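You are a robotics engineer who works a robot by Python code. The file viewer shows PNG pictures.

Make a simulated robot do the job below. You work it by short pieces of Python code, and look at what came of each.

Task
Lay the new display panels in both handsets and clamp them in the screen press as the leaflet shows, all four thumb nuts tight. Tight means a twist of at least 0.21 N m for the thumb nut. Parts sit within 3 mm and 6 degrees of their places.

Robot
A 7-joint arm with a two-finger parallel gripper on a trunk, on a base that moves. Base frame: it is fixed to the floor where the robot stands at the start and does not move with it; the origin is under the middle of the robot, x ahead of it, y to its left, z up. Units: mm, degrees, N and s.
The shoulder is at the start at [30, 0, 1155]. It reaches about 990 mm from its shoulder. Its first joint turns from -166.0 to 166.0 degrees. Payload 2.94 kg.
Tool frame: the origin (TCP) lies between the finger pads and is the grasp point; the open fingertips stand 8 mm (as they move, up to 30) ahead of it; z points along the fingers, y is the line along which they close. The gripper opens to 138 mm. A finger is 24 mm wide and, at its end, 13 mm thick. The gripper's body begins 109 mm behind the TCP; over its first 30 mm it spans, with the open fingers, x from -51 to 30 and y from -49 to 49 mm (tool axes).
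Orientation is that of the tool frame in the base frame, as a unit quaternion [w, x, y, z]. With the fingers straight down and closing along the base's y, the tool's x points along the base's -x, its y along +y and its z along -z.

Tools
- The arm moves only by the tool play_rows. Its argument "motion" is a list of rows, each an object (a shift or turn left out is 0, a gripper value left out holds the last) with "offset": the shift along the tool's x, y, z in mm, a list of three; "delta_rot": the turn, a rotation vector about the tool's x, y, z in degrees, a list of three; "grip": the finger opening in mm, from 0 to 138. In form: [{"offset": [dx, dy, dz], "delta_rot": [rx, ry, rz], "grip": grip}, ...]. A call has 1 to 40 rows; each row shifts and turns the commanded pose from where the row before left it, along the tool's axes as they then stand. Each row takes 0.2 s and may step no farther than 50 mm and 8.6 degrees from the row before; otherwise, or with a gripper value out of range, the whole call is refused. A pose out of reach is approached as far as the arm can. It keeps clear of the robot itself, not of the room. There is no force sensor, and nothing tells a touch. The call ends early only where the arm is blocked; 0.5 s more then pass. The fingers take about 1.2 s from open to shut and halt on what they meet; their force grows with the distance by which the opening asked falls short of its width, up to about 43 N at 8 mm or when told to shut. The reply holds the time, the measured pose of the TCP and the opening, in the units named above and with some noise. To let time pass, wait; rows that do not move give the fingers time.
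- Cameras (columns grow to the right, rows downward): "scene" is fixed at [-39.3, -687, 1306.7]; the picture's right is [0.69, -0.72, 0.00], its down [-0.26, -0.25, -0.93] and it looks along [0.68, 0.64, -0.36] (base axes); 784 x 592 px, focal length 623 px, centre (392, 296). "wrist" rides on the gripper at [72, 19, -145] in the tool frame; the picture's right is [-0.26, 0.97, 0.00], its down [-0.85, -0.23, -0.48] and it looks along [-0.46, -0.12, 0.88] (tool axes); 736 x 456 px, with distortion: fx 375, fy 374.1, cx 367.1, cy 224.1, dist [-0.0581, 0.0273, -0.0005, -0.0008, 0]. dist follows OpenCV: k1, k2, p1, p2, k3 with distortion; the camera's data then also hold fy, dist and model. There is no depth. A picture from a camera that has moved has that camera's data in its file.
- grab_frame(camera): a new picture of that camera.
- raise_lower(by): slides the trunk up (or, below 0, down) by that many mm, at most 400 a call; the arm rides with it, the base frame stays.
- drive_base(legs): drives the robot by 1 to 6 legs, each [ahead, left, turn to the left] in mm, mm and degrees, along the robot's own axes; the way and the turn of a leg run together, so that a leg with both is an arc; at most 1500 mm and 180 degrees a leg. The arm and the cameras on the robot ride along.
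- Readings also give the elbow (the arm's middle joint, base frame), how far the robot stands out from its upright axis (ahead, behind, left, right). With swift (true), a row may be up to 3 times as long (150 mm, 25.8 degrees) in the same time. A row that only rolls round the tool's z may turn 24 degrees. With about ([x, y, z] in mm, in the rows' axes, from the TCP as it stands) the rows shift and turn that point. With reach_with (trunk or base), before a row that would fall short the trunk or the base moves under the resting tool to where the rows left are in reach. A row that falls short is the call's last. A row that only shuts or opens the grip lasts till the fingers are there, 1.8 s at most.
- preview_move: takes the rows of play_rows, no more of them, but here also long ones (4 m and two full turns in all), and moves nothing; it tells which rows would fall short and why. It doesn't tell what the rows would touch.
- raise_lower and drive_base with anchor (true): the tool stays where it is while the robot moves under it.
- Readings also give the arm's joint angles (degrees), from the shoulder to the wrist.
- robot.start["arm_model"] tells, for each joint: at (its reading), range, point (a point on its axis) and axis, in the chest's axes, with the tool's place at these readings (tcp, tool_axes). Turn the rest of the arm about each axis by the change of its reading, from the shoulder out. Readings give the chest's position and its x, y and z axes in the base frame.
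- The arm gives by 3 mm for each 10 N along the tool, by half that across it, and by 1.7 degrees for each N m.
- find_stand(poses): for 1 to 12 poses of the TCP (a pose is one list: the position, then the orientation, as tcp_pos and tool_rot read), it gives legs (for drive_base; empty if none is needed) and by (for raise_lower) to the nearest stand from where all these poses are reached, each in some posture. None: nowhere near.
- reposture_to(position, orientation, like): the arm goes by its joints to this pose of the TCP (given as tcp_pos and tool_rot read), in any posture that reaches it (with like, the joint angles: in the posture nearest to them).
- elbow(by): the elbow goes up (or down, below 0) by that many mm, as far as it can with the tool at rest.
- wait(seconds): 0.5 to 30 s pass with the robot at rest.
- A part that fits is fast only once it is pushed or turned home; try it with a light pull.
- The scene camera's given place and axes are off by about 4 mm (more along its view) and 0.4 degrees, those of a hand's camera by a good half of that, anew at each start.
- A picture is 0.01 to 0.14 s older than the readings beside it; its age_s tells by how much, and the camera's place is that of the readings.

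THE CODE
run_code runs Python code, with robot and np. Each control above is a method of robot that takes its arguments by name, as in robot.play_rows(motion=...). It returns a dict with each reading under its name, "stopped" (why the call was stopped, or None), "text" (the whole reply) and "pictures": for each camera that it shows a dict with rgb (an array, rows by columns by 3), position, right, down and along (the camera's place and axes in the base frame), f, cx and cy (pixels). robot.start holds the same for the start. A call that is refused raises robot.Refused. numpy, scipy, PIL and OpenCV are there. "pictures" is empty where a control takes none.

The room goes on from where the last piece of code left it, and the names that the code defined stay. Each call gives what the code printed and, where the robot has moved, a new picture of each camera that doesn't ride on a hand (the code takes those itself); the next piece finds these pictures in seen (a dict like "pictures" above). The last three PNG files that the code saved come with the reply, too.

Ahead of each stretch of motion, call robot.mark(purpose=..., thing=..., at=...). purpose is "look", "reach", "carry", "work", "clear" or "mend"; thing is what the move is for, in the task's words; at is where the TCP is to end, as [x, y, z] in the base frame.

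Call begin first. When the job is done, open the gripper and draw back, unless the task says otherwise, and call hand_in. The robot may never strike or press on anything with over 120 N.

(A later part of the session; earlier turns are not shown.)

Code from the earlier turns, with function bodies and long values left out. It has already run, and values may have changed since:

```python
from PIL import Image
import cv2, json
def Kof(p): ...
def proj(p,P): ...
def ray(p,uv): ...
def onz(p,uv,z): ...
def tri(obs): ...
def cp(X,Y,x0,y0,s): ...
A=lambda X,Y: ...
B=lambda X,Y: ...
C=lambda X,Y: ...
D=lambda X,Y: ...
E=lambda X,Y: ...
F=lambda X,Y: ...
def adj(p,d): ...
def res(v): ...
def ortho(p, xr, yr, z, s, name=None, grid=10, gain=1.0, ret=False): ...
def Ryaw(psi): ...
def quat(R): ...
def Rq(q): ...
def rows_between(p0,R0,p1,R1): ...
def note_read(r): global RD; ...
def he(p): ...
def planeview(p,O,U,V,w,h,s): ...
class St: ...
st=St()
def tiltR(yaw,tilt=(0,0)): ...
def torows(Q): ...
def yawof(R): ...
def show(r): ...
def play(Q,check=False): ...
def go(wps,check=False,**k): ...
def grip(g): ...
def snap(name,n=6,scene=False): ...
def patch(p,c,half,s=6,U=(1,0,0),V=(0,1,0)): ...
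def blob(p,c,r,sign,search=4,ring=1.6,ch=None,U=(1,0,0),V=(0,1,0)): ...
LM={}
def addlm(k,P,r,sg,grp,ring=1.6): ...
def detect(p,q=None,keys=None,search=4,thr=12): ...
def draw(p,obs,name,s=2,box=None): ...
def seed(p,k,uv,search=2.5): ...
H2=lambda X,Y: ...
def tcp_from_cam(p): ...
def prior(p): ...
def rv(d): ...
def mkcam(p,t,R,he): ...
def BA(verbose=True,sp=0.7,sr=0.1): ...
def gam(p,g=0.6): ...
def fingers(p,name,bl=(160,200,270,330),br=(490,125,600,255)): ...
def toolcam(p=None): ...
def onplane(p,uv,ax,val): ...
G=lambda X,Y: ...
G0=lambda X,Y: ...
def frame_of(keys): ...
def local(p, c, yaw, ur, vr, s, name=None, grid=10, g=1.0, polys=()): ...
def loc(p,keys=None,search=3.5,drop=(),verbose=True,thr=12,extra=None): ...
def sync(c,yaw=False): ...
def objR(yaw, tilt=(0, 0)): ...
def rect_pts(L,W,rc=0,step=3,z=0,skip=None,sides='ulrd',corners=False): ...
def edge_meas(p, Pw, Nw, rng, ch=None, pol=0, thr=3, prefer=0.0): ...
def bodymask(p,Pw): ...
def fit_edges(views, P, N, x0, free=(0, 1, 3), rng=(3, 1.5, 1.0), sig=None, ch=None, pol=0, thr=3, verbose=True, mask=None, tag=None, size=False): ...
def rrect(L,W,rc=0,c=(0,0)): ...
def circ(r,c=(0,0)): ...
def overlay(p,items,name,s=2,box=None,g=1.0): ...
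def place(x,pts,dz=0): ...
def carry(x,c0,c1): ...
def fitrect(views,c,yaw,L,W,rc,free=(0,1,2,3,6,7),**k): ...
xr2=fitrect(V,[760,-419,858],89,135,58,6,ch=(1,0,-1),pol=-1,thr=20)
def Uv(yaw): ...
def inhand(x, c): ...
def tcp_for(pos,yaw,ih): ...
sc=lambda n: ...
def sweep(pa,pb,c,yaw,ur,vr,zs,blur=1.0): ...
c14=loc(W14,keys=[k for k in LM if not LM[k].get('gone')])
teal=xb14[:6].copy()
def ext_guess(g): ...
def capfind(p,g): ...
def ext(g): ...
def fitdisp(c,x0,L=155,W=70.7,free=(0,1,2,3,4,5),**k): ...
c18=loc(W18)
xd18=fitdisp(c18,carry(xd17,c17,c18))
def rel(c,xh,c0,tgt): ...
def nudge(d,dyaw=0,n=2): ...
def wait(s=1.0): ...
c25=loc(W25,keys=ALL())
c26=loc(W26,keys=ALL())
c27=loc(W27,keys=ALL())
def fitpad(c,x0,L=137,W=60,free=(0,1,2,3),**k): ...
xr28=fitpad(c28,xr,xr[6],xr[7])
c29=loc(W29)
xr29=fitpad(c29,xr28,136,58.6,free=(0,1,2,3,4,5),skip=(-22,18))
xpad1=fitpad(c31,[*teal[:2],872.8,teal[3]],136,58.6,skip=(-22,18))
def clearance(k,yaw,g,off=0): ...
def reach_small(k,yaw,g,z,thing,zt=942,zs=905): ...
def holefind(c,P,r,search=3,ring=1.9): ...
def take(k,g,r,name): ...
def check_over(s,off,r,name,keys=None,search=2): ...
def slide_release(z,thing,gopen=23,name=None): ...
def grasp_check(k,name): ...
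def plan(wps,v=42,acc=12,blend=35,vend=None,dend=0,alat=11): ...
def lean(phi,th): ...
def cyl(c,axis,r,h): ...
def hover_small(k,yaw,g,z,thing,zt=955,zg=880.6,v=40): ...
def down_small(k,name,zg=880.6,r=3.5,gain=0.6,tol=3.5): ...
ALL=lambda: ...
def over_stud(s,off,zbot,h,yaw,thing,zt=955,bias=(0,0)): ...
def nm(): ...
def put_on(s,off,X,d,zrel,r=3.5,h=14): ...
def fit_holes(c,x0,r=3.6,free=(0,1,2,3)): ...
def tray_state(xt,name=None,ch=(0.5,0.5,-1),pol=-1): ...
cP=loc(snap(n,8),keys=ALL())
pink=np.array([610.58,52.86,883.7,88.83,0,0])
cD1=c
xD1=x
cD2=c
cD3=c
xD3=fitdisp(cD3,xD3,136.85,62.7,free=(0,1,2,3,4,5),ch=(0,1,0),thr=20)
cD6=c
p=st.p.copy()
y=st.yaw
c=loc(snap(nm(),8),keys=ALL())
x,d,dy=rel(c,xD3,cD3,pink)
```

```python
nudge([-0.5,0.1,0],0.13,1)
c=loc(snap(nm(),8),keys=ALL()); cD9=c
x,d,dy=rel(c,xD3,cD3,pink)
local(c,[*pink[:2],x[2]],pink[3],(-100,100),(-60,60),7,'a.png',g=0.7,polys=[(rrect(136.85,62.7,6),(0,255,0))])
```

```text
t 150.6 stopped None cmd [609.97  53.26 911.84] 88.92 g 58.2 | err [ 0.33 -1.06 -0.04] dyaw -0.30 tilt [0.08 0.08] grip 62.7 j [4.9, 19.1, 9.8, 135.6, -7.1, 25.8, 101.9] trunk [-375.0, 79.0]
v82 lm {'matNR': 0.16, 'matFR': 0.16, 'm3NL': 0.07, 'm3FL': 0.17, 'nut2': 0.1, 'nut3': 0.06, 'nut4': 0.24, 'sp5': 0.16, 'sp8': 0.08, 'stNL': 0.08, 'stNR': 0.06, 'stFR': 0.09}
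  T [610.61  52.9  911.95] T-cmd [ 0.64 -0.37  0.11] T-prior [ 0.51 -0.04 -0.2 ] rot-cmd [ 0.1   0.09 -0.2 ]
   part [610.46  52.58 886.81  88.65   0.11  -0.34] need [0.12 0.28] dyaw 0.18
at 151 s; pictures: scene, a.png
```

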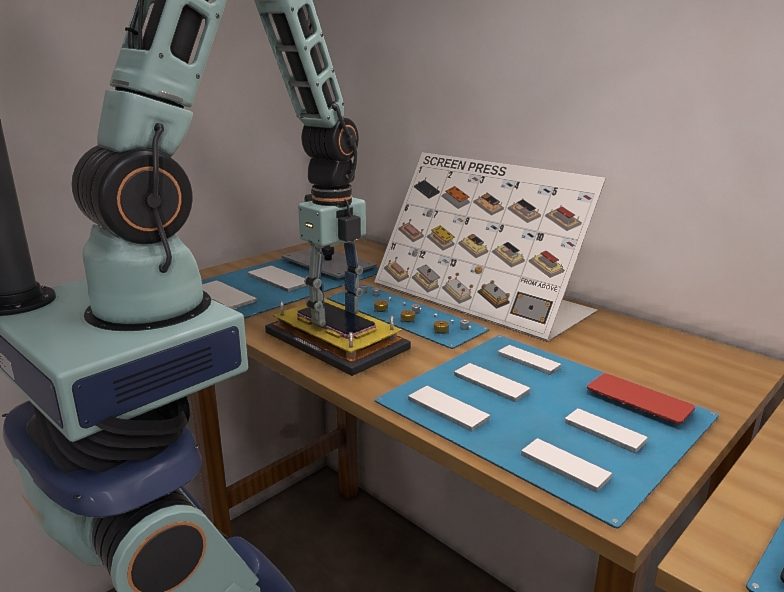

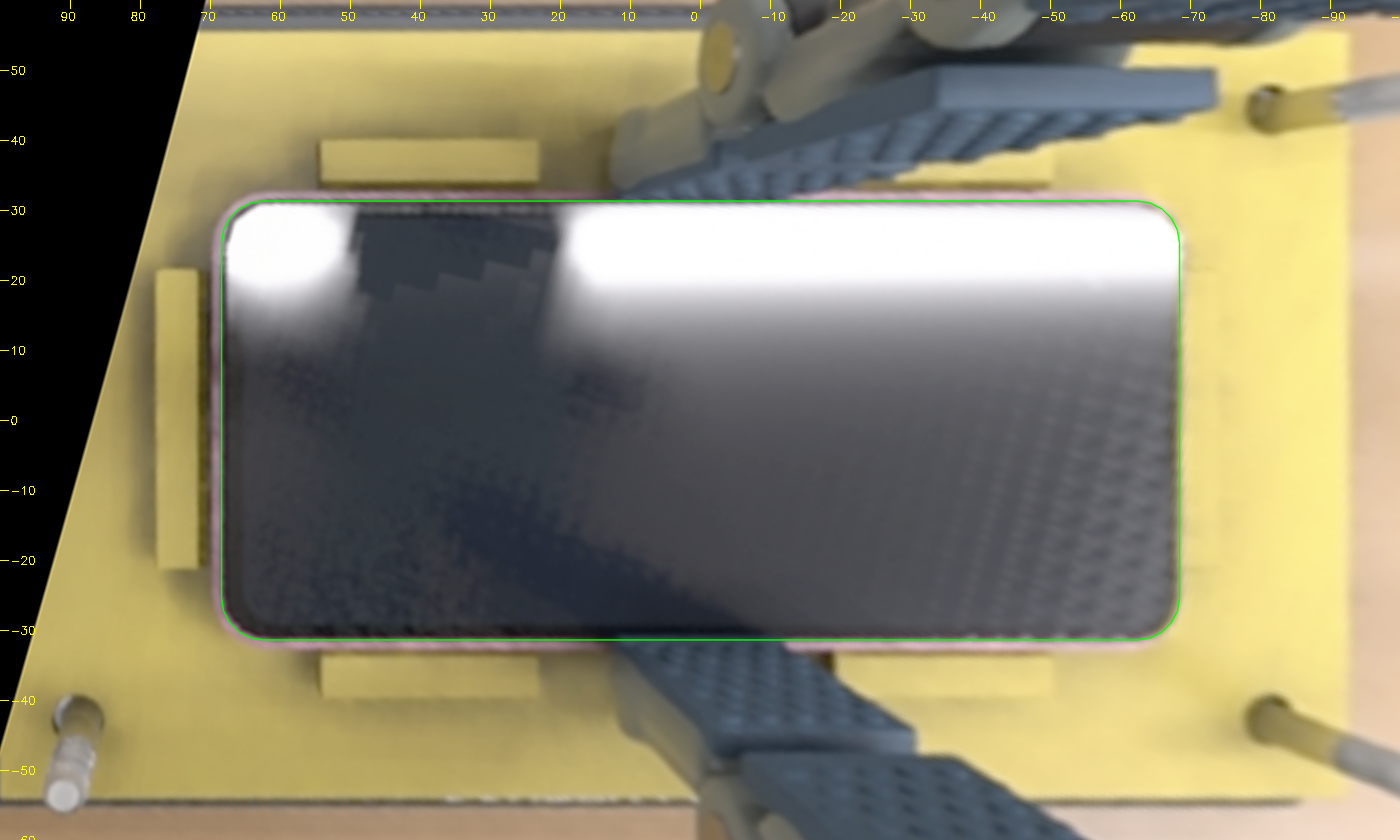

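```python
for cc in (cP,cD6,cD9):
    a=fitrect([cc],[610.6,52.9,885.2],88.8,140.2,66.4,8,free=(0,1,3),ch=(0,-1,1),pol=-1,thr=10,rng=(1.2,1,1),skip=(-35,18),sides='ulr')
x_=carry(xd18,c18,c26); print('large at release',x_[:6]-np.r_[teal]); x_=carry(xd18,c18,c25); print(x_[:6]-np.r_[teal])
```

```text
fit [610.63  53.03 885.2   88.83   0.     0.     0.     0.  ] inl 62/64 med|r| 0.19 l:22/23 r:22/23 u:18/18
   L,W 140.2 66.4
fit [610.64  53.02 885.2   88.79   0.     0.     0.     0.  ] inl 49/62 med|r| 0.28 l:23/23 r:14/23 u:12/16
   L,W 140.2 66.4
fit [610.4   52.91 885.2   88.76   0.     0.     0.     0.  ] inl 56/60 med|r| 0.24 l:23/23 r:22/23 u:11/14
   L,W 140.2 66.4
large at release [-0.24 -0.31  3.05 -0.11 -0.07  0.97]
[-0.24 -0.21  3.09 -0.3  -0.07  0.99]
at 151 s; pictures: none, as the robot has not moved
```

```python
robot.mark(purpose='clear',thing='small display panel',at=list(st.p))
p=st.p.copy()
play([[*p,st.yaw,g,0,0] for g in (62,66,70,74)])
c=loc(snap(nm(),8),keys=ALL()); cD10=c
local(c,[*pink[:2],885.4],pink[3],(-85,85),(-45,45),9,'a.png',g=0.7,polys=[])
local(c27,[*teal[:2],868.8],teal[3],(-85,85),(-45,45),9,'b.png',g=0.7,polys=[])
a=fitrect([c],[610.6,52.9,885.2],88.8,140.2,66.4,8,free=(0,1,3),ch=(0,-1,1),pol=-1,thr=10,rng=(1.2,1,1),skip=(-35,18),sides='ulrd')
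b=fitrect([c],[610.6,52.9,885.4],88.8,136.85,62.7,6,free=(0,1,2,3,4,5),ch=(1,-1,0),pol=1,thr=5,rng=(1.2,1,1),skip=(-35,18),sides='ulrd')
```

```text
t 151.7 stopped None cmd [609.97  53.26 911.84] 88.92 g 74.0 | err [ 0.53 -0.86  0.06] dyaw -0.30 tilt [0.08 0.08] grip 73.9 j [4.9, 19.1, 9.8, 135.5, -7.1, 25.8, 101.9] trunk [-375.0, 79.0]
v83 lm {'matFR': 0.11, 'm3NL': 0.08, 'm3FL': 0.23, 'nut2': 0.04, 'nut3': 0.08, 'nut4': 0.19, 'sp5': 0.15, 'sp8': 0.05, 'stNL': 0.1, 'stNR': 0.03, 'stFR': 0.13}
  T [610.76  53.13 912.02] T-cmd [ 0.79 -0.14  0.18] T-prior [ 0.55  0.03 -0.2 ] rot-cmd [ 0.11  0.08 -0.22]
fit [610.41  52.91 885.2   88.77   0.     0.     0.     0.  ] inl 88/92 med|r| 0.19 d:24/24 l:23/23 r:22/23 u:19/22
   L,W 140.2 66.4
fit [610.48  52.83 885.75  88.7    0.46  -0.43   0.     0.  ] inl 94/94 med|r| 0.08 d:24/24 l:23/23 r:23/23 u:24/24
   L,W 136.85 62.7
at 152 s; pictures: scene, a.png, b.png
```

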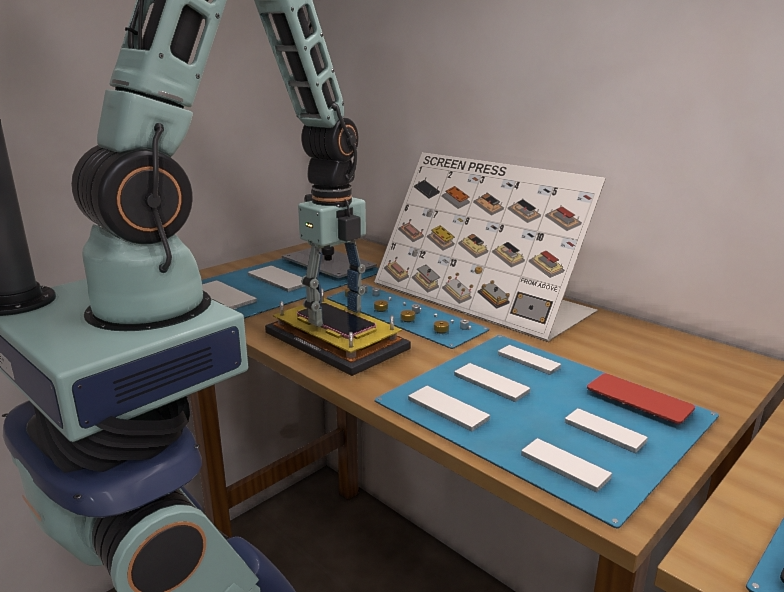

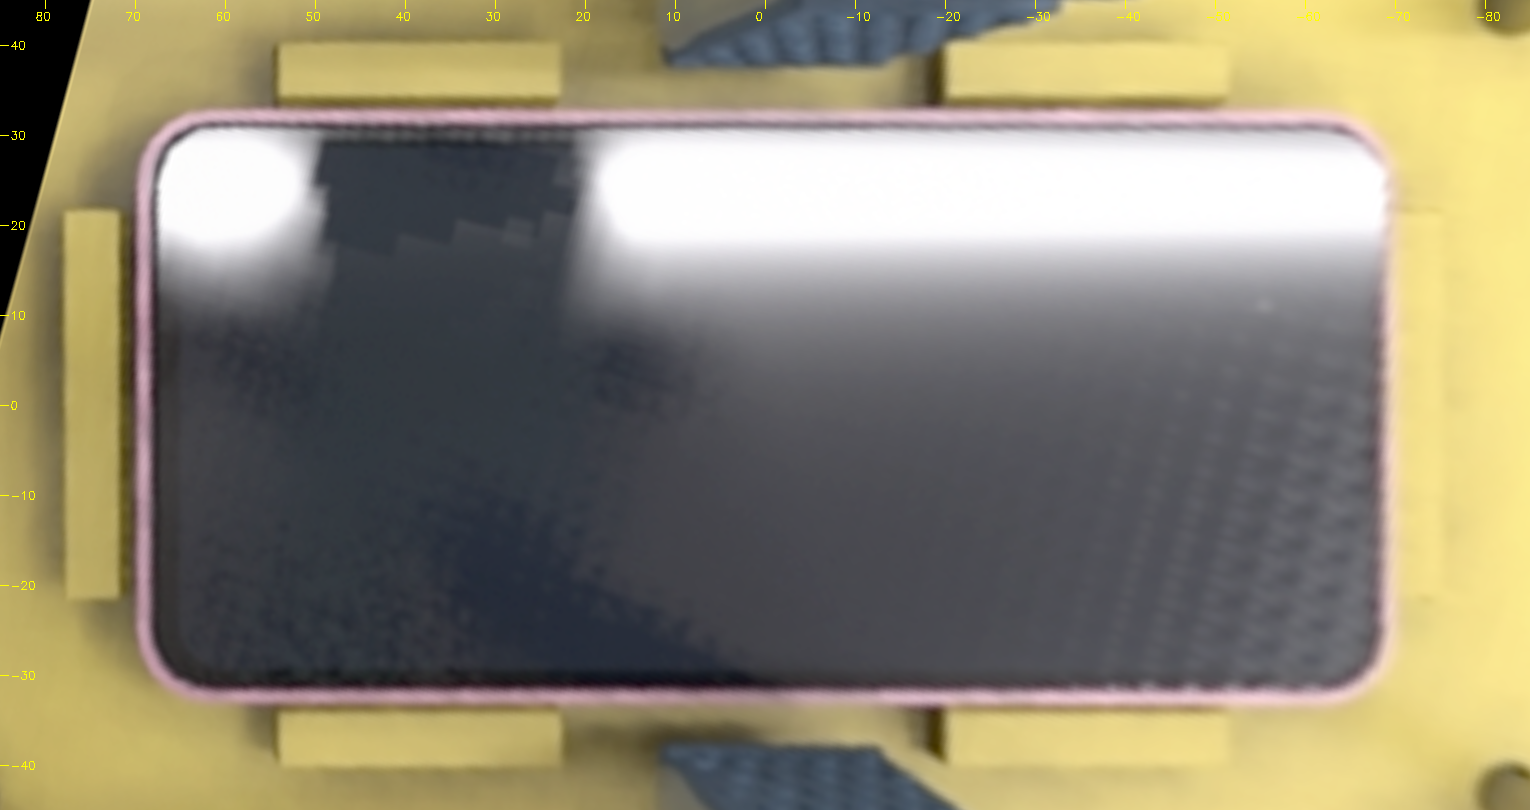

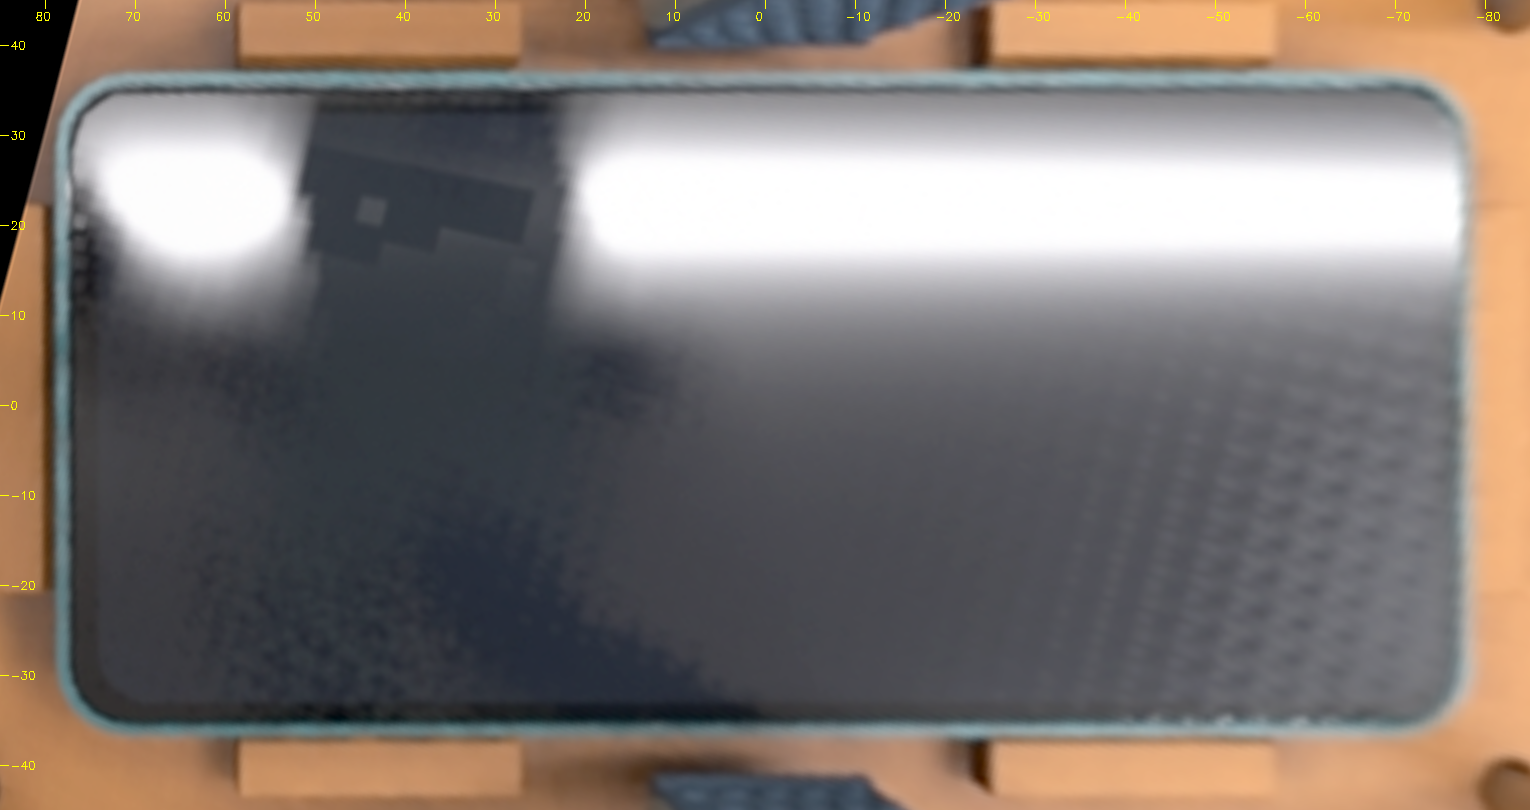

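```python
def band(c,z,ctr,yaw,us=(-10,-25,-40,-55),lo=5,hi=26):
    U_=np.array([np.cos(np.radians(yaw)),np.sin(np.radians(yaw)),0]); V_=np.array([U_[1],-U_[0],0]); out=[]
    I=c['rgb'].astype(np.float32).mean(2)
    for u in us:
        vs=np.arange(lo,hi,0.1); pr=0
        for du in np.arange(-4,4.1,1):
            P=np.array([ctr[0],ctr[1],z])+(u+du)*U_+vs[:,None]*V_; q=proj(c,P).astype(np.float32)
            pr=pr+cv2.remap(I,q[:,0][None],q[:,1][None],cv2.INTER_LINEAR)[0]/9
        h=(pr.min()+pr.max())/2; i=np.argmax(pr>h); P=np.array([ctr[0],ctr[1],z])+u*U_+vs[i]*V_
        d=P-c['position']; out.append((round(vs[i],1),round(float(np.degrees(np.arctan2(d[0],-d[2]))),2),round(float(np.degrees(np.arctan2(d[1],-d[2]))),1),int(pr.max())))
    return out
print('pink bare',band(cP,883.7,pink,88.8,(-5,-20,-35)))
print('in hand  ',band(cD9,886.8,pink,88.8))
print('seated   ',band(cD10,885.4,pink,88.8))
print('teal bare',band(c14,867.1,teal,89,(-5,-20,-35)))
print('large    ',band(c27,868.8,teal,89))
print('large inh',band(c26,870.1,teal,89))
print('on riser small',band(cD1,855.4,xD1,93.9,lo=-15,hi=10),band(cD2,855.4,xD1,93.9,lo=-15,hi=10))
print('in hand riser ',band(cD3,870.2,xD3,93.9,lo=-15,hi=10))
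for ch,pol in (((1,0,0),1),((1,-1,0),1),((1,1,1),1)):
    b=fitrect([cD10],[610.6,52.9,885.4],88.8,136.85,62.7,6,free=(0,1,2,3,4,5,6,7),ch=ch,pol=pol,thr=5,rng=(1.2,1,1),skip=(-35,18),sides='ulrd')
```

```text
pink bare [(np.float64(19.1), -0.27, -25.1, 208), (np.float64(19.2), -0.35, -29.2, 220), (np.float64(19.3), -0.42, -33.0, 217)]
in hand   [(np.float64(16.3), -1.33, -26.1, 254), (np.float64(16.5), -1.37, -30.0, 254), (np.float64(16.9), -1.34, -33.7, 254), (np.float64(17.2), -1.35, -37.1, 254)]
seated    [(np.float64(15.0), -1.8, -25.9, 254), (np.float64(15.2), -1.84, -29.9, 254), (np.float64(15.5), -1.84, -33.5, 254), (np.float64(15.9), -1.81, -36.9, 254)]
teal bare [(np.float64(19.2), -0.22, -25.5, 206), (np.float64(19.2), -0.31, -29.5, 217), (np.float64(19.3), -0.36, -33.3, 213)]
large     [(np.float64(13.8), -1.57, -26.5, 254), (np.float64(14.0), -1.59, -30.5, 254), (np.float64(14.2), -1.61, -34.1, 254), (np.float64(14.5), -1.6, -37.4, 254)]
large inh [(np.float64(13.4), -1.86, -26.7, 253), (np.float64(13.6), -1.88, -30.6, 254), (np.float64(13.9), -1.87, -34.2, 254), (np.float64(14.1), -1.89, -37.6, 254)]
on riser small [(np.float64(0.4), -3.99, -24.9, 254), (np.float64(-0.5), -3.96, -28.7, 254), (np.float64(-1.3), -3.89, -32.2, 254), (np.float64(-2.2), -3.85, -35.5, 254)] [(np.float64(0.7), -4.09, -26.6, 253), (np.float64(-0.0), -3.98, -30.6, 254), (np.float64(-0.9), -3.94, -34.2, 254), (np.float64(-1.9), -3.93, -37.6, 254)]
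in hand riser  [(np.float64(2.1), -3.77, -26.5, 253), (np.float64(1.4), -3.66, -30.4, 254), (np.float64(0.6), -3.59, -34.1, 254), (np.float64(-0.5), -3.62, -37.4, 254)]
fit [610.38  52.83 885.56  88.8   -0.23  -0.72  -0.04   0.49] inl 91/92 med|r| 0.06 d:21/22 l:23/23 r:23/23 u:24/24
   L,W 136.81 63.19
fit [610.43  52.83 885.46  88.73   0.17  -0.6   -0.06   0.21] inl 94/94 med|r| 0.06 d:24/24 l:23/23 r:23/23 u:24/24
   L,W 136.79 62.91
fit [610.39  52.83 885.55  88.8   -0.23  -0.63  -0.05   0.49] inl 91/91 med|r| 0.06 d:21/21 l:23/23 r:23/23 u:24/24
   L,W 136.8 63.19
at 152 s; pictures: none, as the robot has not moved
```

```python
p=st.p.copy()
tg=[xr2[0],xr2[1],896]
Q=plan([dict(p=[p[0],p[1],955],b=25),dict(p=[tg[0],tg[1],945],yaw=88.85,g=70,b=35),dict(p=tg)],v=45,acc=11,vend=8,dend=3)
robot.mark(purpose='reach',thing='red pad',at=[xr2[0],xr2[1],881.3])
play(Q,check=True)
c=loc(snap(nm(),8),keys=ALL()); cR1=c
x=fitpad(c,[xr2[0],xr2[1],857.5,88.8],136,58.6,free=(0,1,3,6,7)); xR1=x
overlay(c,[(place(x[:6],rrect(x[6],x[7],6)),(0,255,0))],'a.png',2)
print(xr28,xr29,xpad1,inhand(xr29,c29))
```

```text
t 156.1 stopped None cmd [ 762.39 -417.87  896.  ] 88.85 g 70.0 | err [ 0.11 -0.63 -1.9 ] dyaw -0.15 tilt [0.08 0.24] grip 70.2 j [44.5, 61.3, 3.4, 56.2, -3.2, 62.6, 49.8] trunk [-375.0, 79.0]
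v84 lm {'m3NR': 0.1, 'm3FR': 0.12}
  T [ 761.88 -417.71  894.74] T-cmd [-0.51  0.16 -1.26] T-prior [-0.61  0.63 -0.1 ] rot-cmd [ 0.26  0.08 -0.04]
fit [ 762.   -417.5   857.5    88.92    0.      0.      0.22   -0.47] inl 126/126 med|r| 0.07 d:22/22 l:41/41 r:41/41 u:22/22
   L,W 136.22 58.13
[ 772.84 -226.46  857.55   88.99    0.      0.    135.92   58.54] [ 773.   -225.86  856.95   89.08   -0.76   -0.43  136.     58.6 ] [610.6   53.19 872.91  88.74   0.     0.   136.    58.6 ] (array([ 0.01, -0.09, 24.07]), np.float64(0.028996386667074603))
at 156 s; pictures: scene, a.png
```

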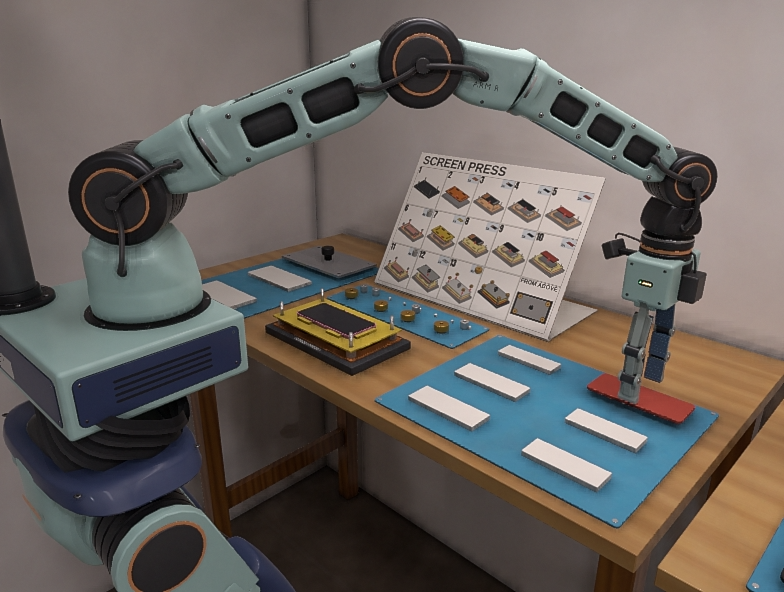

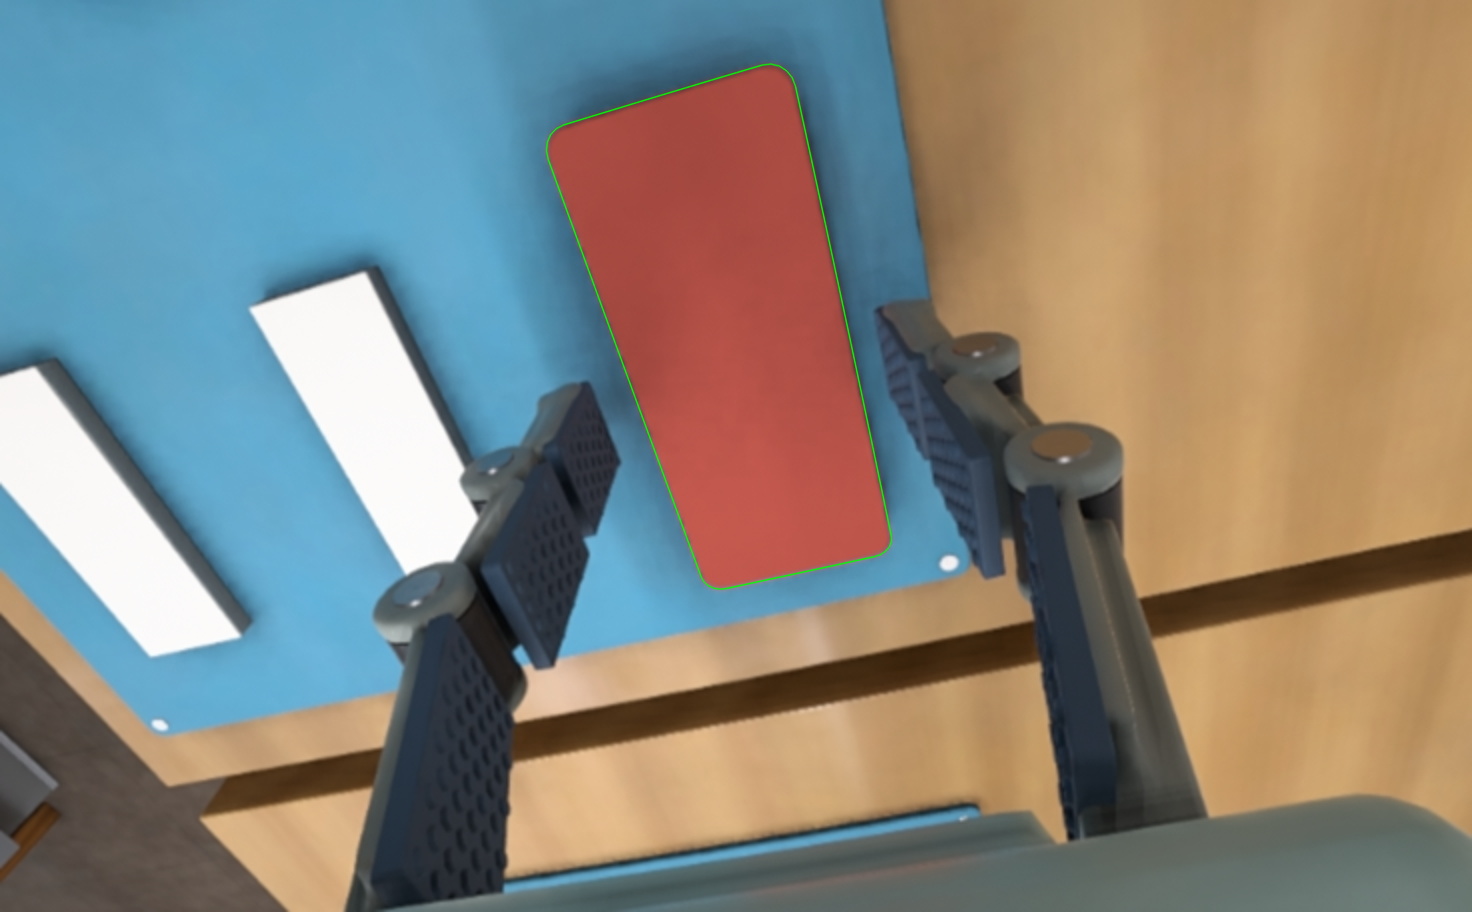

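```python
e=xR1[:2]-cR1['T'][:2]
go([dict(p=[st.p[0]+0.5*e[0],st.p[1]+0.5*e[1],881.9],g=66)],v=7,acc=5)
grip(54.5)
c=loc(snap(nm(),8),keys=ALL()); cR2=c
x=fitpad(c,xR1,136.1,58.3,free=(0,1,2,3),skip=(-22,18)); xR2=x; ih=inhand(x,c); print(ih,'tip below top',ext(58)-ih[0][2])
overlay(c,[(place(x[:6],rrect(x[6],x[7],6)),(0,255,0))],'a.png',2)
```

```text
t 157.3 stopped None cmd [ 762.45 -417.77  881.9 ] 88.85 g 66.0 | err [-1.95  0.77 -0.7 ] dyaw -0.15 tilt [0.08 0.24] grip 65.9 j [44.4, 62.2, 3.3, 56.8, -3.1, 61.1, 49.8] trunk [-375.0, 79.0]
t 157.9 stopped None cmd [ 762.45 -417.77  881.9 ] 88.85 g 54.5 | err [-1.85  0.77 -0.4 ] dyaw -0.15 tilt [0.08 0.24] grip 58.1 j [44.4, 62.2, 3.3, 56.9, -3.1, 61.1, 49.8] trunk [-375.0, 79.0]
v85 lm {'m3NR': 0.1, 'm3FR': 0.12}
  T [ 761.31 -416.74  881.29] T-cmd [-1.14  1.02 -0.61] T-prior [-0.88  0.29 -0.49] rot-cmd [ 0.25  0.06 -0.07]
fit [ 761.29 -417.54  857.54   88.99    0.      0.      0.      0.  ] inl 98/98 med|r| 0.13 d:22/22 l:27/27 r:27/27 u:22/22
   L,W 136.1 58.3
(array([-0.91,  0.02, 23.74]), np.float64(0.21714413947114508)) tip below top 3.7649157864550915
at 158 s; pictures: scene, a.png
```

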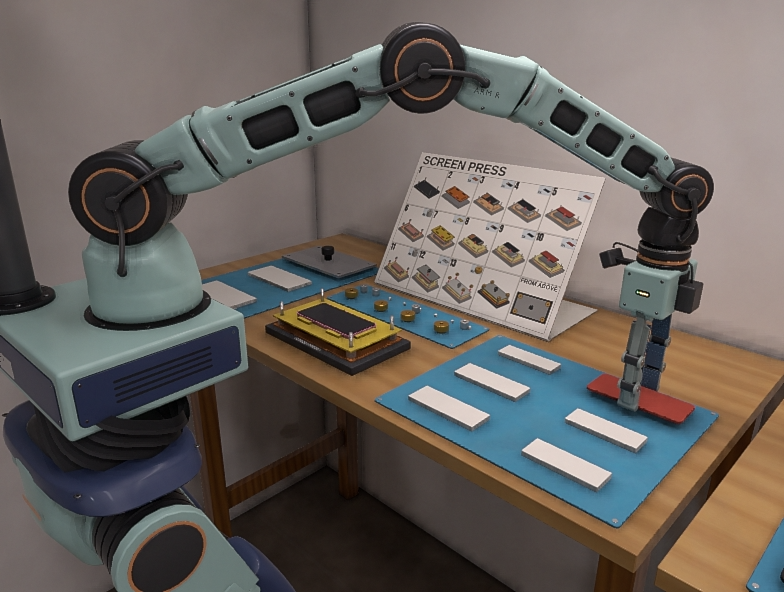

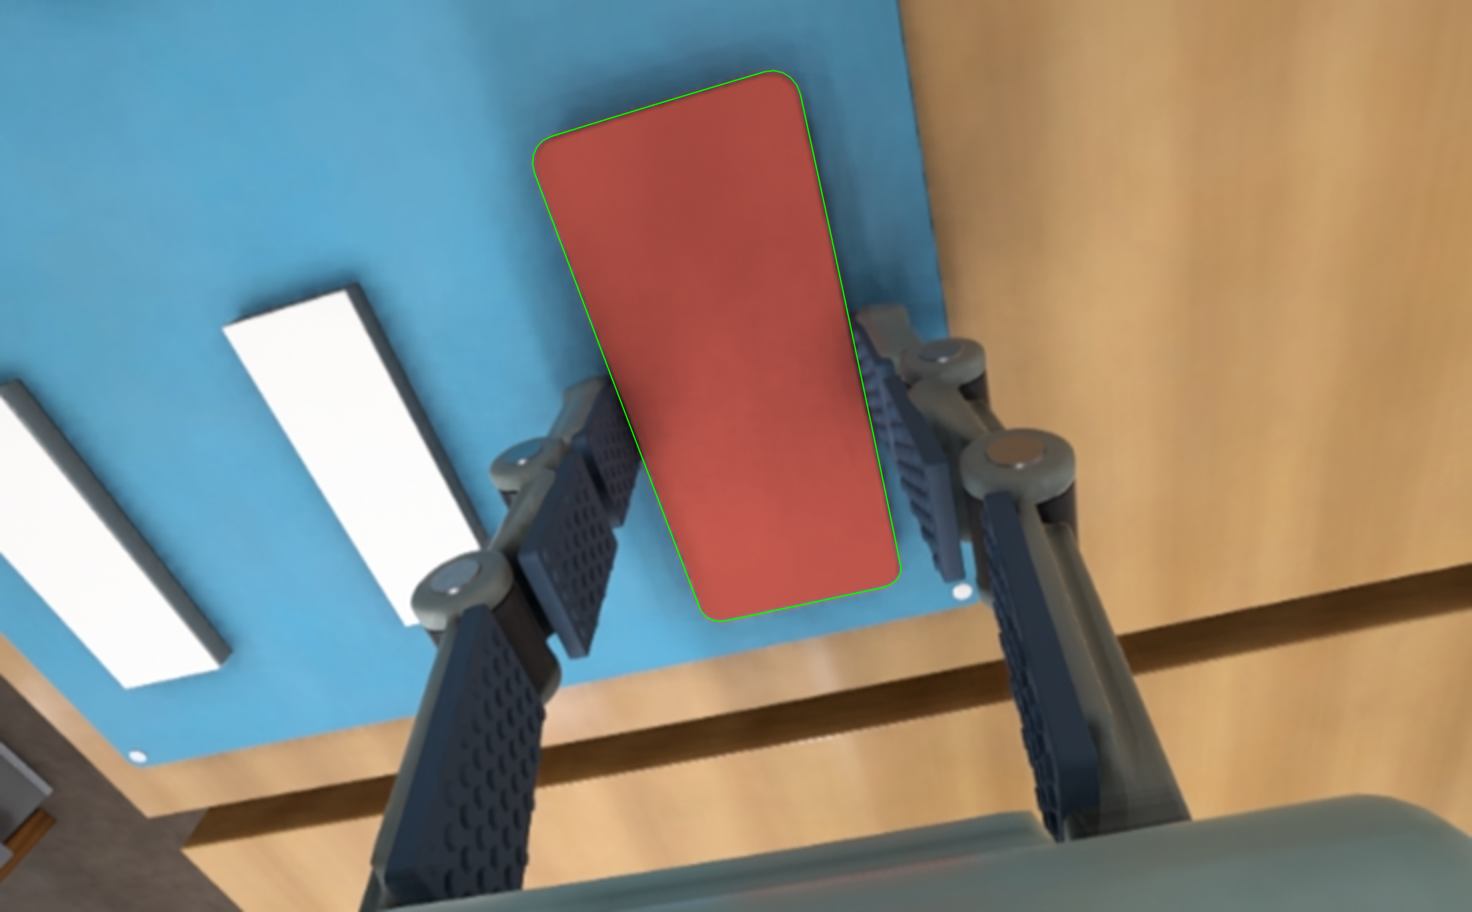

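```python
padT=np.array([610.45,52.85,889.45,88.8,0,0])
tg,ty=tcp_for([padT[0],padT[1],padT[2]+3.0],padT[3],ih); p=st.p.copy()
robot.mark(purpose='carry',thing='red pad',at=[tg[0],tg[1],tg[2]-3])
go([dict(p=[p[0],p[1],955],b=25),dict(p=[tg[0],tg[1],955],yaw=ty,b=20),dict(p=tg)],check=True,v=42,acc=9,vend=4,dend=5)
c=loc(snap(nm(),8),keys=ALL()); cR3=c
x,d,dy=rel(c,xR2,cR2,padT)
xR3=fitpad(c,x,136.1,58.3,free=(0,1,2,3),skip=(-22,18),ch=(1,-1,0),thr=15); print(padT[:4]-xR3[:4])
overlay(c,[(place(xR3[:6],rrect(136.1,58.3,6)),(0,255,0))],'a.png',2)
```

```text
t 162.8 stopped None cmd [610.45  53.76 916.19] 88.58 g 54.5 | err [-1.05  0.14  1.51] dyaw 0.12 tilt [0.08 0.24] grip 58.1 j [4.0, 18.4, 8.9, 135.5, -5.8, 26.4, 100.8] trunk [-375.0, 79.0]
v86 lm {'matNR': 0.15, 'matFR': 0.08, 'm3NL': 0.05, 'm3FL': 0.08, 'nut2': 0.09, 'nut3': 0.01, 'nut4': 0.25, 'sp5': 0.15, 'sp8': 0.13, 'stNL': 0.11, 'stNR': 0.05, 'stFR': 0.16}
  T [610.85  53.63 916.01] T-cmd [ 0.39 -0.12 -0.18] T-prior [ 0.4   0.12 -1.12] rot-cmd [0.21 0.02 0.15]
   part [610.84  52.81 892.27  88.95  -0.04  -0.04] need [-0.39  0.04] dyaw -0.15
fit [610.77  52.63 891.76  88.92   0.     0.     0.     0.  ] inl 92/98 med|r| 0.22 d:22/22 l:27/27 r:21/27 u:22/22
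   L,W 136.1 58.3
[-0.32  0.22 -2.31 -0.12]
at 163 s; pictures: scene, a.png
```

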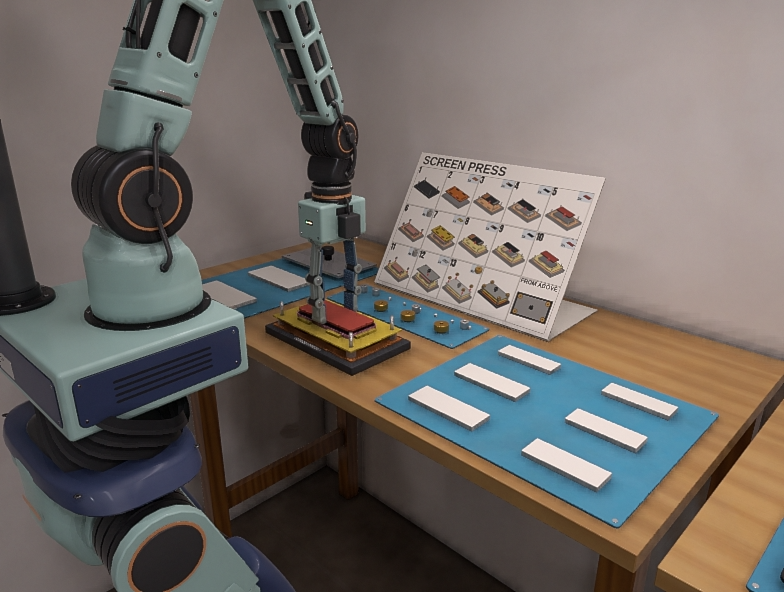

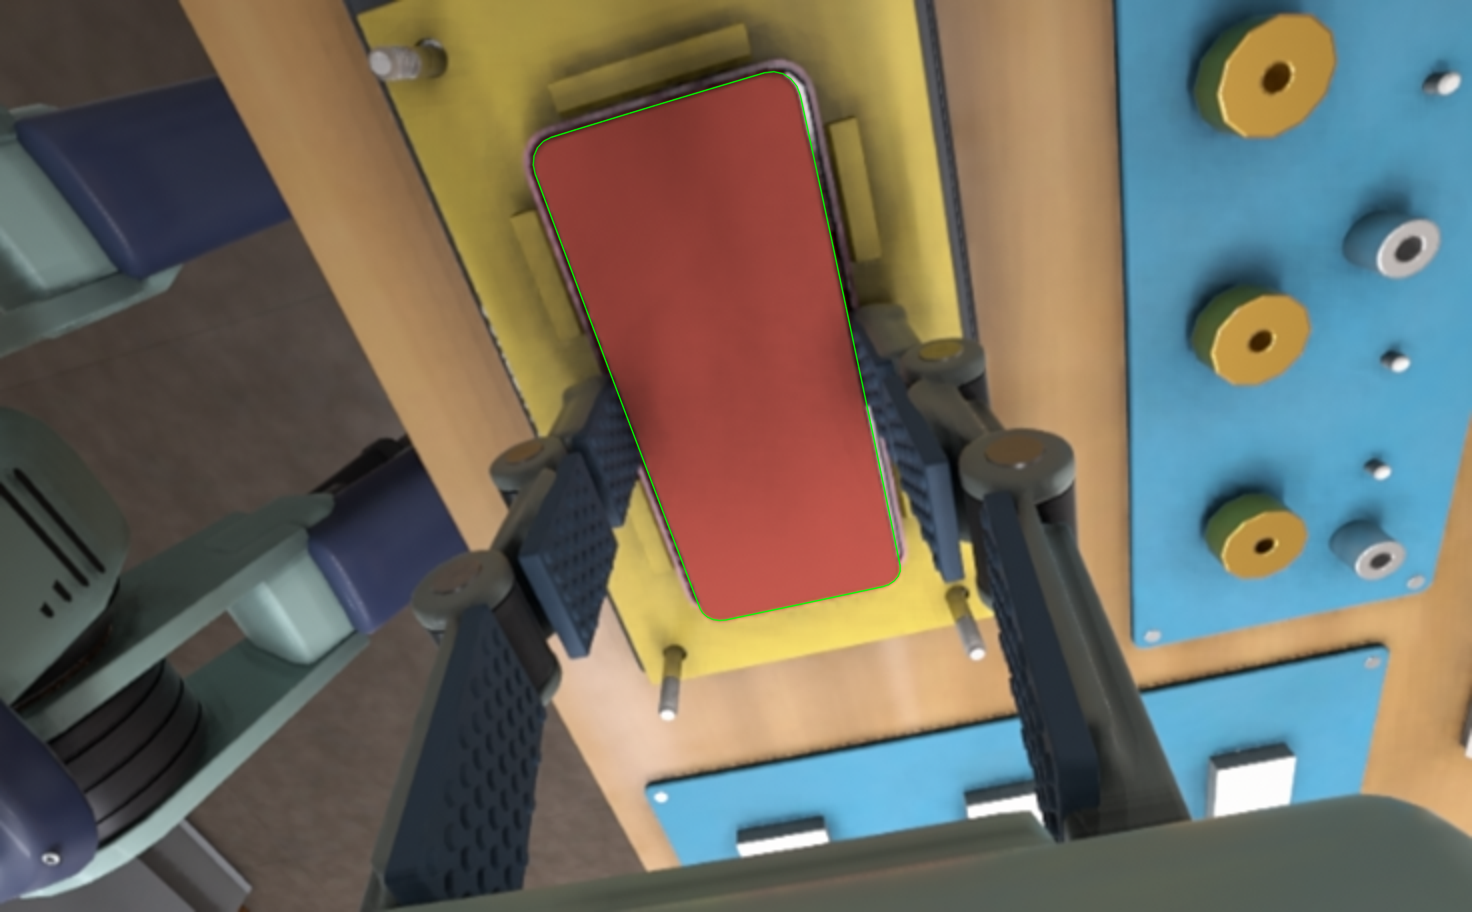

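```python
nudge([-0.15,0.1,-2.6],0,2)
robot.mark(purpose='clear',thing='red pad',at=list(st.p))
p=st.p.copy()
play([[*p,st.yaw,g,0,0] for g in (58.5,62.5,66)])
c=loc(snap(nm(),8),keys=ALL()); cR4=c
xpad2=fitpad(c,padT,136.1,58.3,free=(0,1,2,3),skip=(-22,18),ch=(1,-1,0),thr=15); print(padT[:4]-xpad2[:4])
local(c,[*pink[:2],887],pink[3],(-85,85),(-45,45),8,'a.png',g=0.8,polys=[])
for k in ('sp8','sp5','sp2','sp1'):
    print(k,LM[k]['P'],[(y,round(clearance(k,y,27),1)) for y in range(20,181,10)])
print({k:(LM[k]['P'].round(1),LM[k].get('gone')) for k in LM if LM[k]['grp'] in ('sp','nut')})
```

```text
t 163.5 stopped None cmd [610.3   53.86 913.59] 88.58 g 54.5 | err [-0.8   0.34 -0.39] dyaw 0.12 tilt [0.08 0.24] grip 58.1 j [3.9, 18.8, 8.7, 135.5, -6.0, 26.0, 100.9] trunk [-375.0, 79.0]
t 164.3 stopped None cmd [610.3   53.86 913.59] 88.58 g 66.0 | err [-0.8   0.34 -0.39] dyaw 0.12 tilt [0.08 0.24] grip 66.3 j [3.9, 18.8, 8.7, 135.5, -6.0, 26.0, 100.9] trunk [-375.0, 79.0]
v87 lm {'matNR': 0.16, 'matFR': 0.12, 'm3NL': 0.09, 'm3FL': 0.26, 'nut2': 0.08, 'nut3': 0.06, 'nut4': 0.22, 'sp5': 0.13, 'sp8': 0.16, 'stNL': 0.14, 'stNR': 0.05, 'stFR': 0.04}
  T [610.84  53.58 913.68] T-cmd [ 0.53 -0.28  0.08] T-prior [ 0.45 -0.37 -0.25] rot-cmd [0.2  0.02 0.17]
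fit [610.66  52.56 889.1   88.83   0.     0.     0.     0.  ] inl 95/98 med|r| 0.15 d:22/22 l:27/27 r:24/27 u:22/22
   L,W 136.1 58.3
[-0.21  0.29  0.35 -0.03]
sp8 [798.76 -81.36 860.04] [(20, np.float64(5.7)), (30, np.float64(2.7)), (40, np.float64(1.7)), (50, np.float64(3.0)), (60, np.float64(4.2)), (70, np.float64(4.0)), (80, np.float64(2.4)), (90, np.float64(1.7)), (100, np.float64(3.4)), (110, np.float64(6.8)), (120, np.float64(11.2)), (130, np.float64(15.0)), (140, np.float64(17.6)), (150, np.float64(20.3)), (160, np.float64(19.5)), (170, np.float64(16.9)), (180, np.float64(14.0))]
sp5 [793.43  29.77 860.05] [(20, np.float64(18.6)), (30, np.float64(16.1)), (40, np.float64(13.5)), (50, np.float64(10.5)), (60, np.float64(6.3)), (70, np.float64(2.1)), (80, np.float64(-0.6)), (90, np.float64(-1.0)), (100, np.float64(0.7)), (110, np.float64(1.4)), (120, np.float64(0.9)), (130, np.float64(-0.8)), (140, np.float64(-0.8)), (150, np.float64(1.6)), (160, np.float64(5.7)), (170, np.float64(10.0)), (180, np.float64(13.2))]
sp2 [806.03 148.28 860.05] [(20, np.float64(-3.9)), (30, np.float64(-5.5)), (40, np.float64(-3.3)), (50, np.float64(1.1)), (60, np.float64(4.8)), (70, np.float64(7.8)), (80, np.float64(7.8)), (90, np.float64(7.9)), (100, np.float64(9.9)), (110, np.float64(11.8)), (120, np.float64(9.1)), (130, np.float64(6.5)), (140, np.float64(3.1)), (150, np.float64(-0.9)), (160, np.float64(-5.2)), (170, np.float64(-4.6)), (180, np.float64(-3.4))]
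sp1 [801.8  179.57 860.04] [(20, np.float64(-3.9)), (30, np.float64(-5.5)), (40, np.float64(-3.3)), (50, np.float64(1.1)), (60, np.float64(-0.2)), (70, np.float64(-2.7)), (80, np.float64(-2.3)), (90, np.float64(-0.7)), (100, np.float64(-0.3)), (110, np.float64(-1.2)), (120, np.float64(-2.8)), (130, np.float64(-2.1)), (140, np.float64(1.0)), (150, np.float64(-0.9)), (160, np.float64(-5.2)), (170, np.float64(-4.6)), (180, np.float64(-3.4))]
{'nut1': (array([761.3, 173.7, 862.3]), None), 'nut2': (array([754.9,  84.4, 862.3]), None), 'nut3': (array([753.6,  14.7, 862.3]), None), 'nut4': (array([758.1, -61.1, 862.3]), None), 'sp1': (array([801.8, 179.6, 860. ]), None), 'sp2': (array([806. , 148.3, 860.1]), None), 'sp3': (array([772. , 124.9, 860.1]), True), 'sp4': (array([805.4, 108.4, 860.1]), True), 'sp5': (array([793.4,  29.8, 860.1]), None), 'sp6': (array([758.7, -18.2, 860. ]), True), 'sp7': (array([804.7, -33.3, 860. ]), True), 'sp8': (array([798.8, -81.4, 860. ]), None)}
at 164 s; pictures: scene, a.png
```

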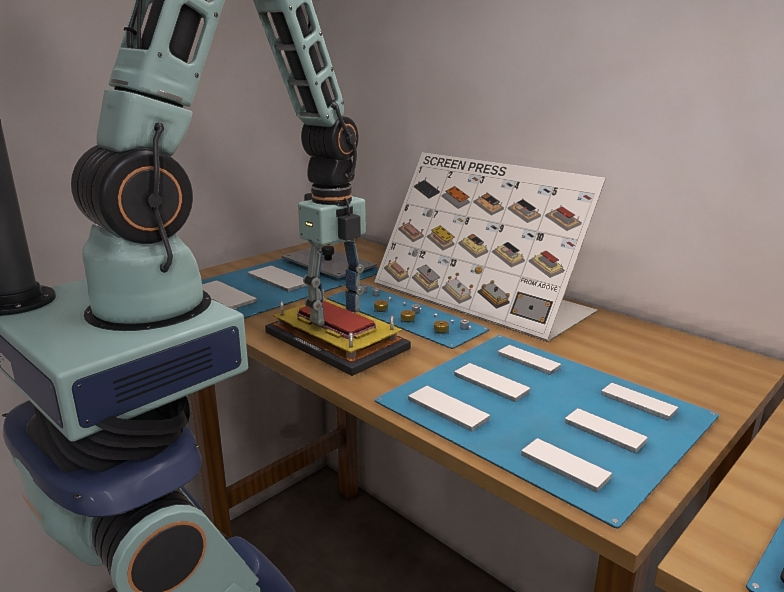

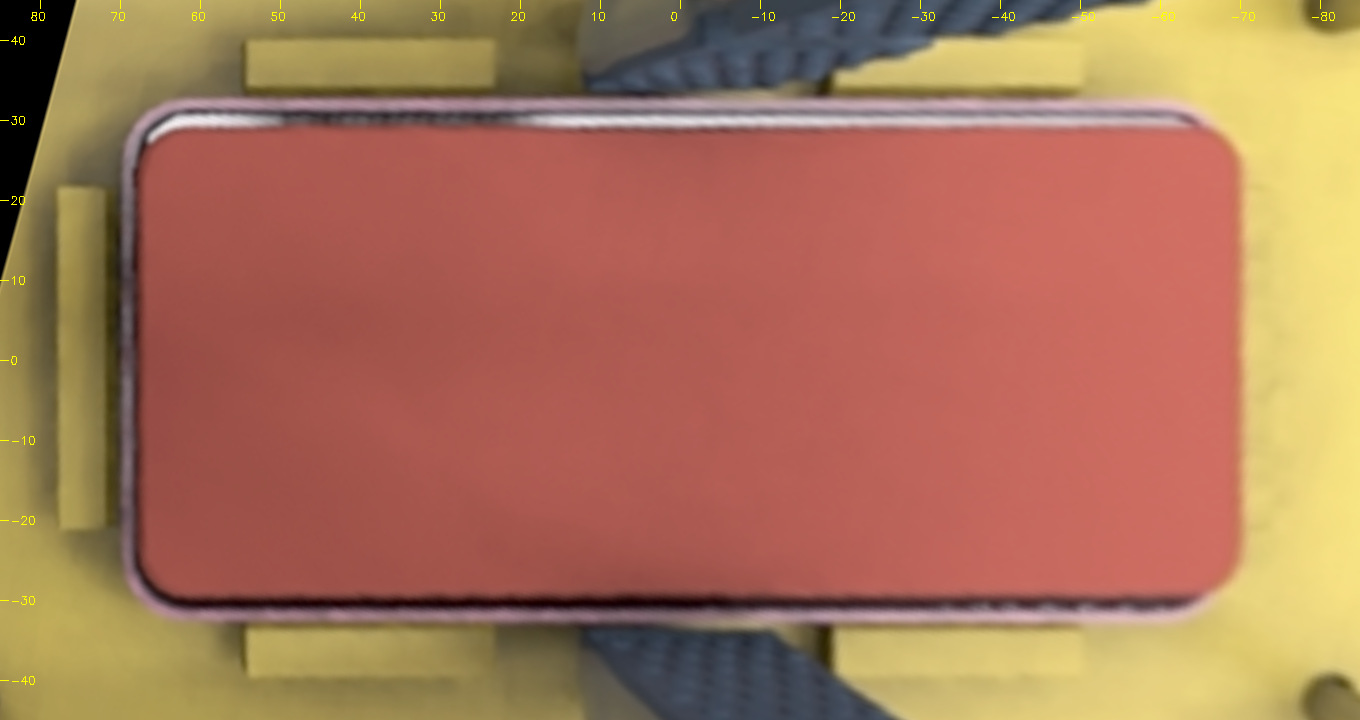

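```python
k='sp8'
hover_small(k,122,27,896,'spacer')
c=down_small(k,nm())
c,o_=grasp_check(k,nm())
Image.fromarray(c['rgb']).save('a.png')
```

```text
t 167.6 stopped None cmd [798.76 -81.36 896.  ] 122.0 g 27.0 | err [-0.86  0.06 -0.3 ] dyaw 0.10 tilt [-0.3   0.17] grip 26.9 j [21.9, 43.0, 13.8, 94.6, -13.3, 44.3, 55.6] trunk [-375.0, 79.0]
v88 lm {'matNR': 0.32, 'matFR': 0.11, 'm3FL': 0.32, 'nut4': 0.17, 'sp8': 1.24}
  T [799.11 -80.71 896.16] T-cmd [0.36 0.66 0.16] T-prior [0.47 0.32 0.17] rot-cmd [0.13 0.3  0.19]
sp8 seen [ 0.37 -0.01  0.  ] offset [ 0.01 -0.67]
t 168.7 stopped None cmd [798.76 -81.76 880.6 ] 122.0 g 27.0 | err [ 0.24  0.46 -1.5 ] dyaw 0.10 tilt [-0.3   0.17] grip 26.9 j [21.7, 44.6, 13.2, 94.6, -13.6, 42.7, 55.7] trunk [-375.0, 79.0]
v89 lm {'matNR': 0.24, 'matFR': 0.15, 'm3FL': 0.32, 'nut4': 0.07, 'sp8': 1.27}
  T [799.03 -82.25 880.35] T-cmd [ 0.27 -0.49 -0.25] T-prior [-0.05 -0.67  0.43] rot-cmd [0.12 0.27 0.18]
sp8 in tool [ 0.81  0.3  20.31]
at 169 s; pictures: scene, a.png
```

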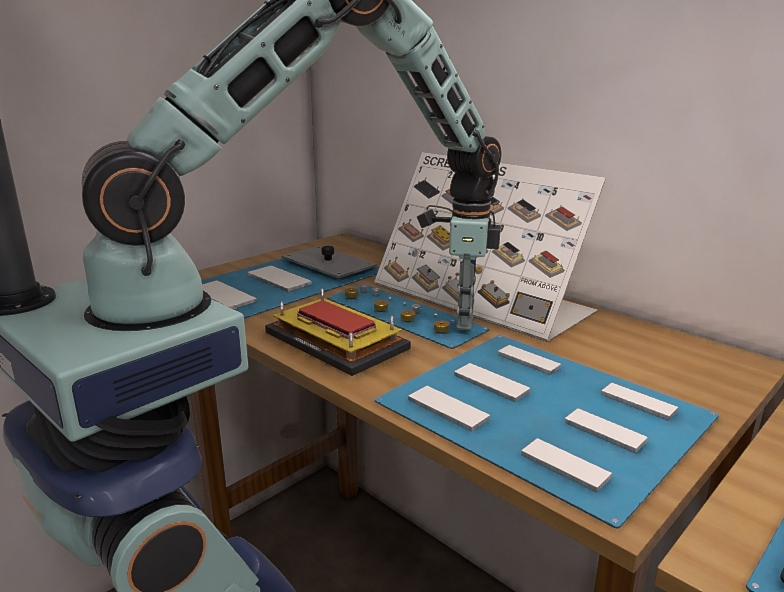

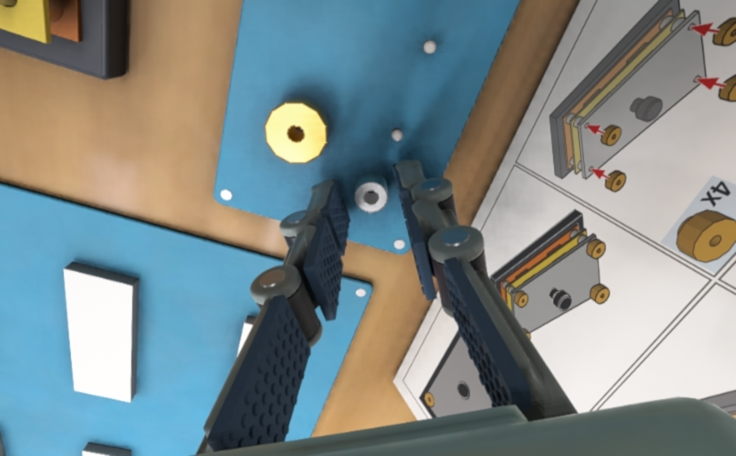

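```python
c,off=take(k,11,3.5,nm())
s='FR'
over_stud(s,off,904.7,14,89,'spacer')
c,X,d=check_over(s,off,3.5,nm())
overlay(c,[(place([*X,0],circ(8)),(0,255,0)),(place([*X,0],circ(3.5)),(0,255,0))],'a.png',4,box=(260,90,480,290))
```

```text
t 169.6 stopped None cmd [798.76 -81.76 880.6 ] 122.0 g 11.0 | err [ 0.04  0.86 -1.4 ] dyaw 0.20 tilt [-0.01 -0.26] grip 15.8 j [21.3, 44.4, 13.0, 95.0, -13.8, 42.0, 56.1] trunk [-375.0, 79.0]
v90 lm {'matNR': 0.23, 'm3FL': 0.22, 'nut4': 0.24}
  T [799.13 -81.61 880.8 ] T-cmd [0.36 0.15 0.2 ] T-prior [ 0.09 -0.34  0.83] rot-cmd [-0.28  0.02  0.23]
in tool [ 0.52  0.15 20.75] moved [0.21 0.16 0.  ]
t 172.8 stopped None cmd [653.76 -39.13 939.45] 89.0 g 11.0 | err [-2.26 -0.97 -0.75] dyaw 0.03 tilt [-0.16  0.33] grip 15.8 j [18.3, 20.2, 8.7, 125.9, -4.8, 34.3, 84.6] trunk [-375.0, 79.0]
v91 lm {'matNR': 0.04, 'matFR': 0.1, 'm3NL': 0.09, 'm3FL': 0.19, 'nut3': 0.33, 'nut4': 0.12, 'stNR': 0.17}
  T [653.   -39.39 938.83] T-cmd [-0.76 -0.26 -0.63] T-prior [ 0.42  0.3  -0.12] rot-cmd [0.29 0.13 0.14]
   slip [-0.26 -0.12  0.  ] part top [652.85 -38.89 918.08] need [1.07 0.27]
at 173 s; pictures: scene, a.png
```

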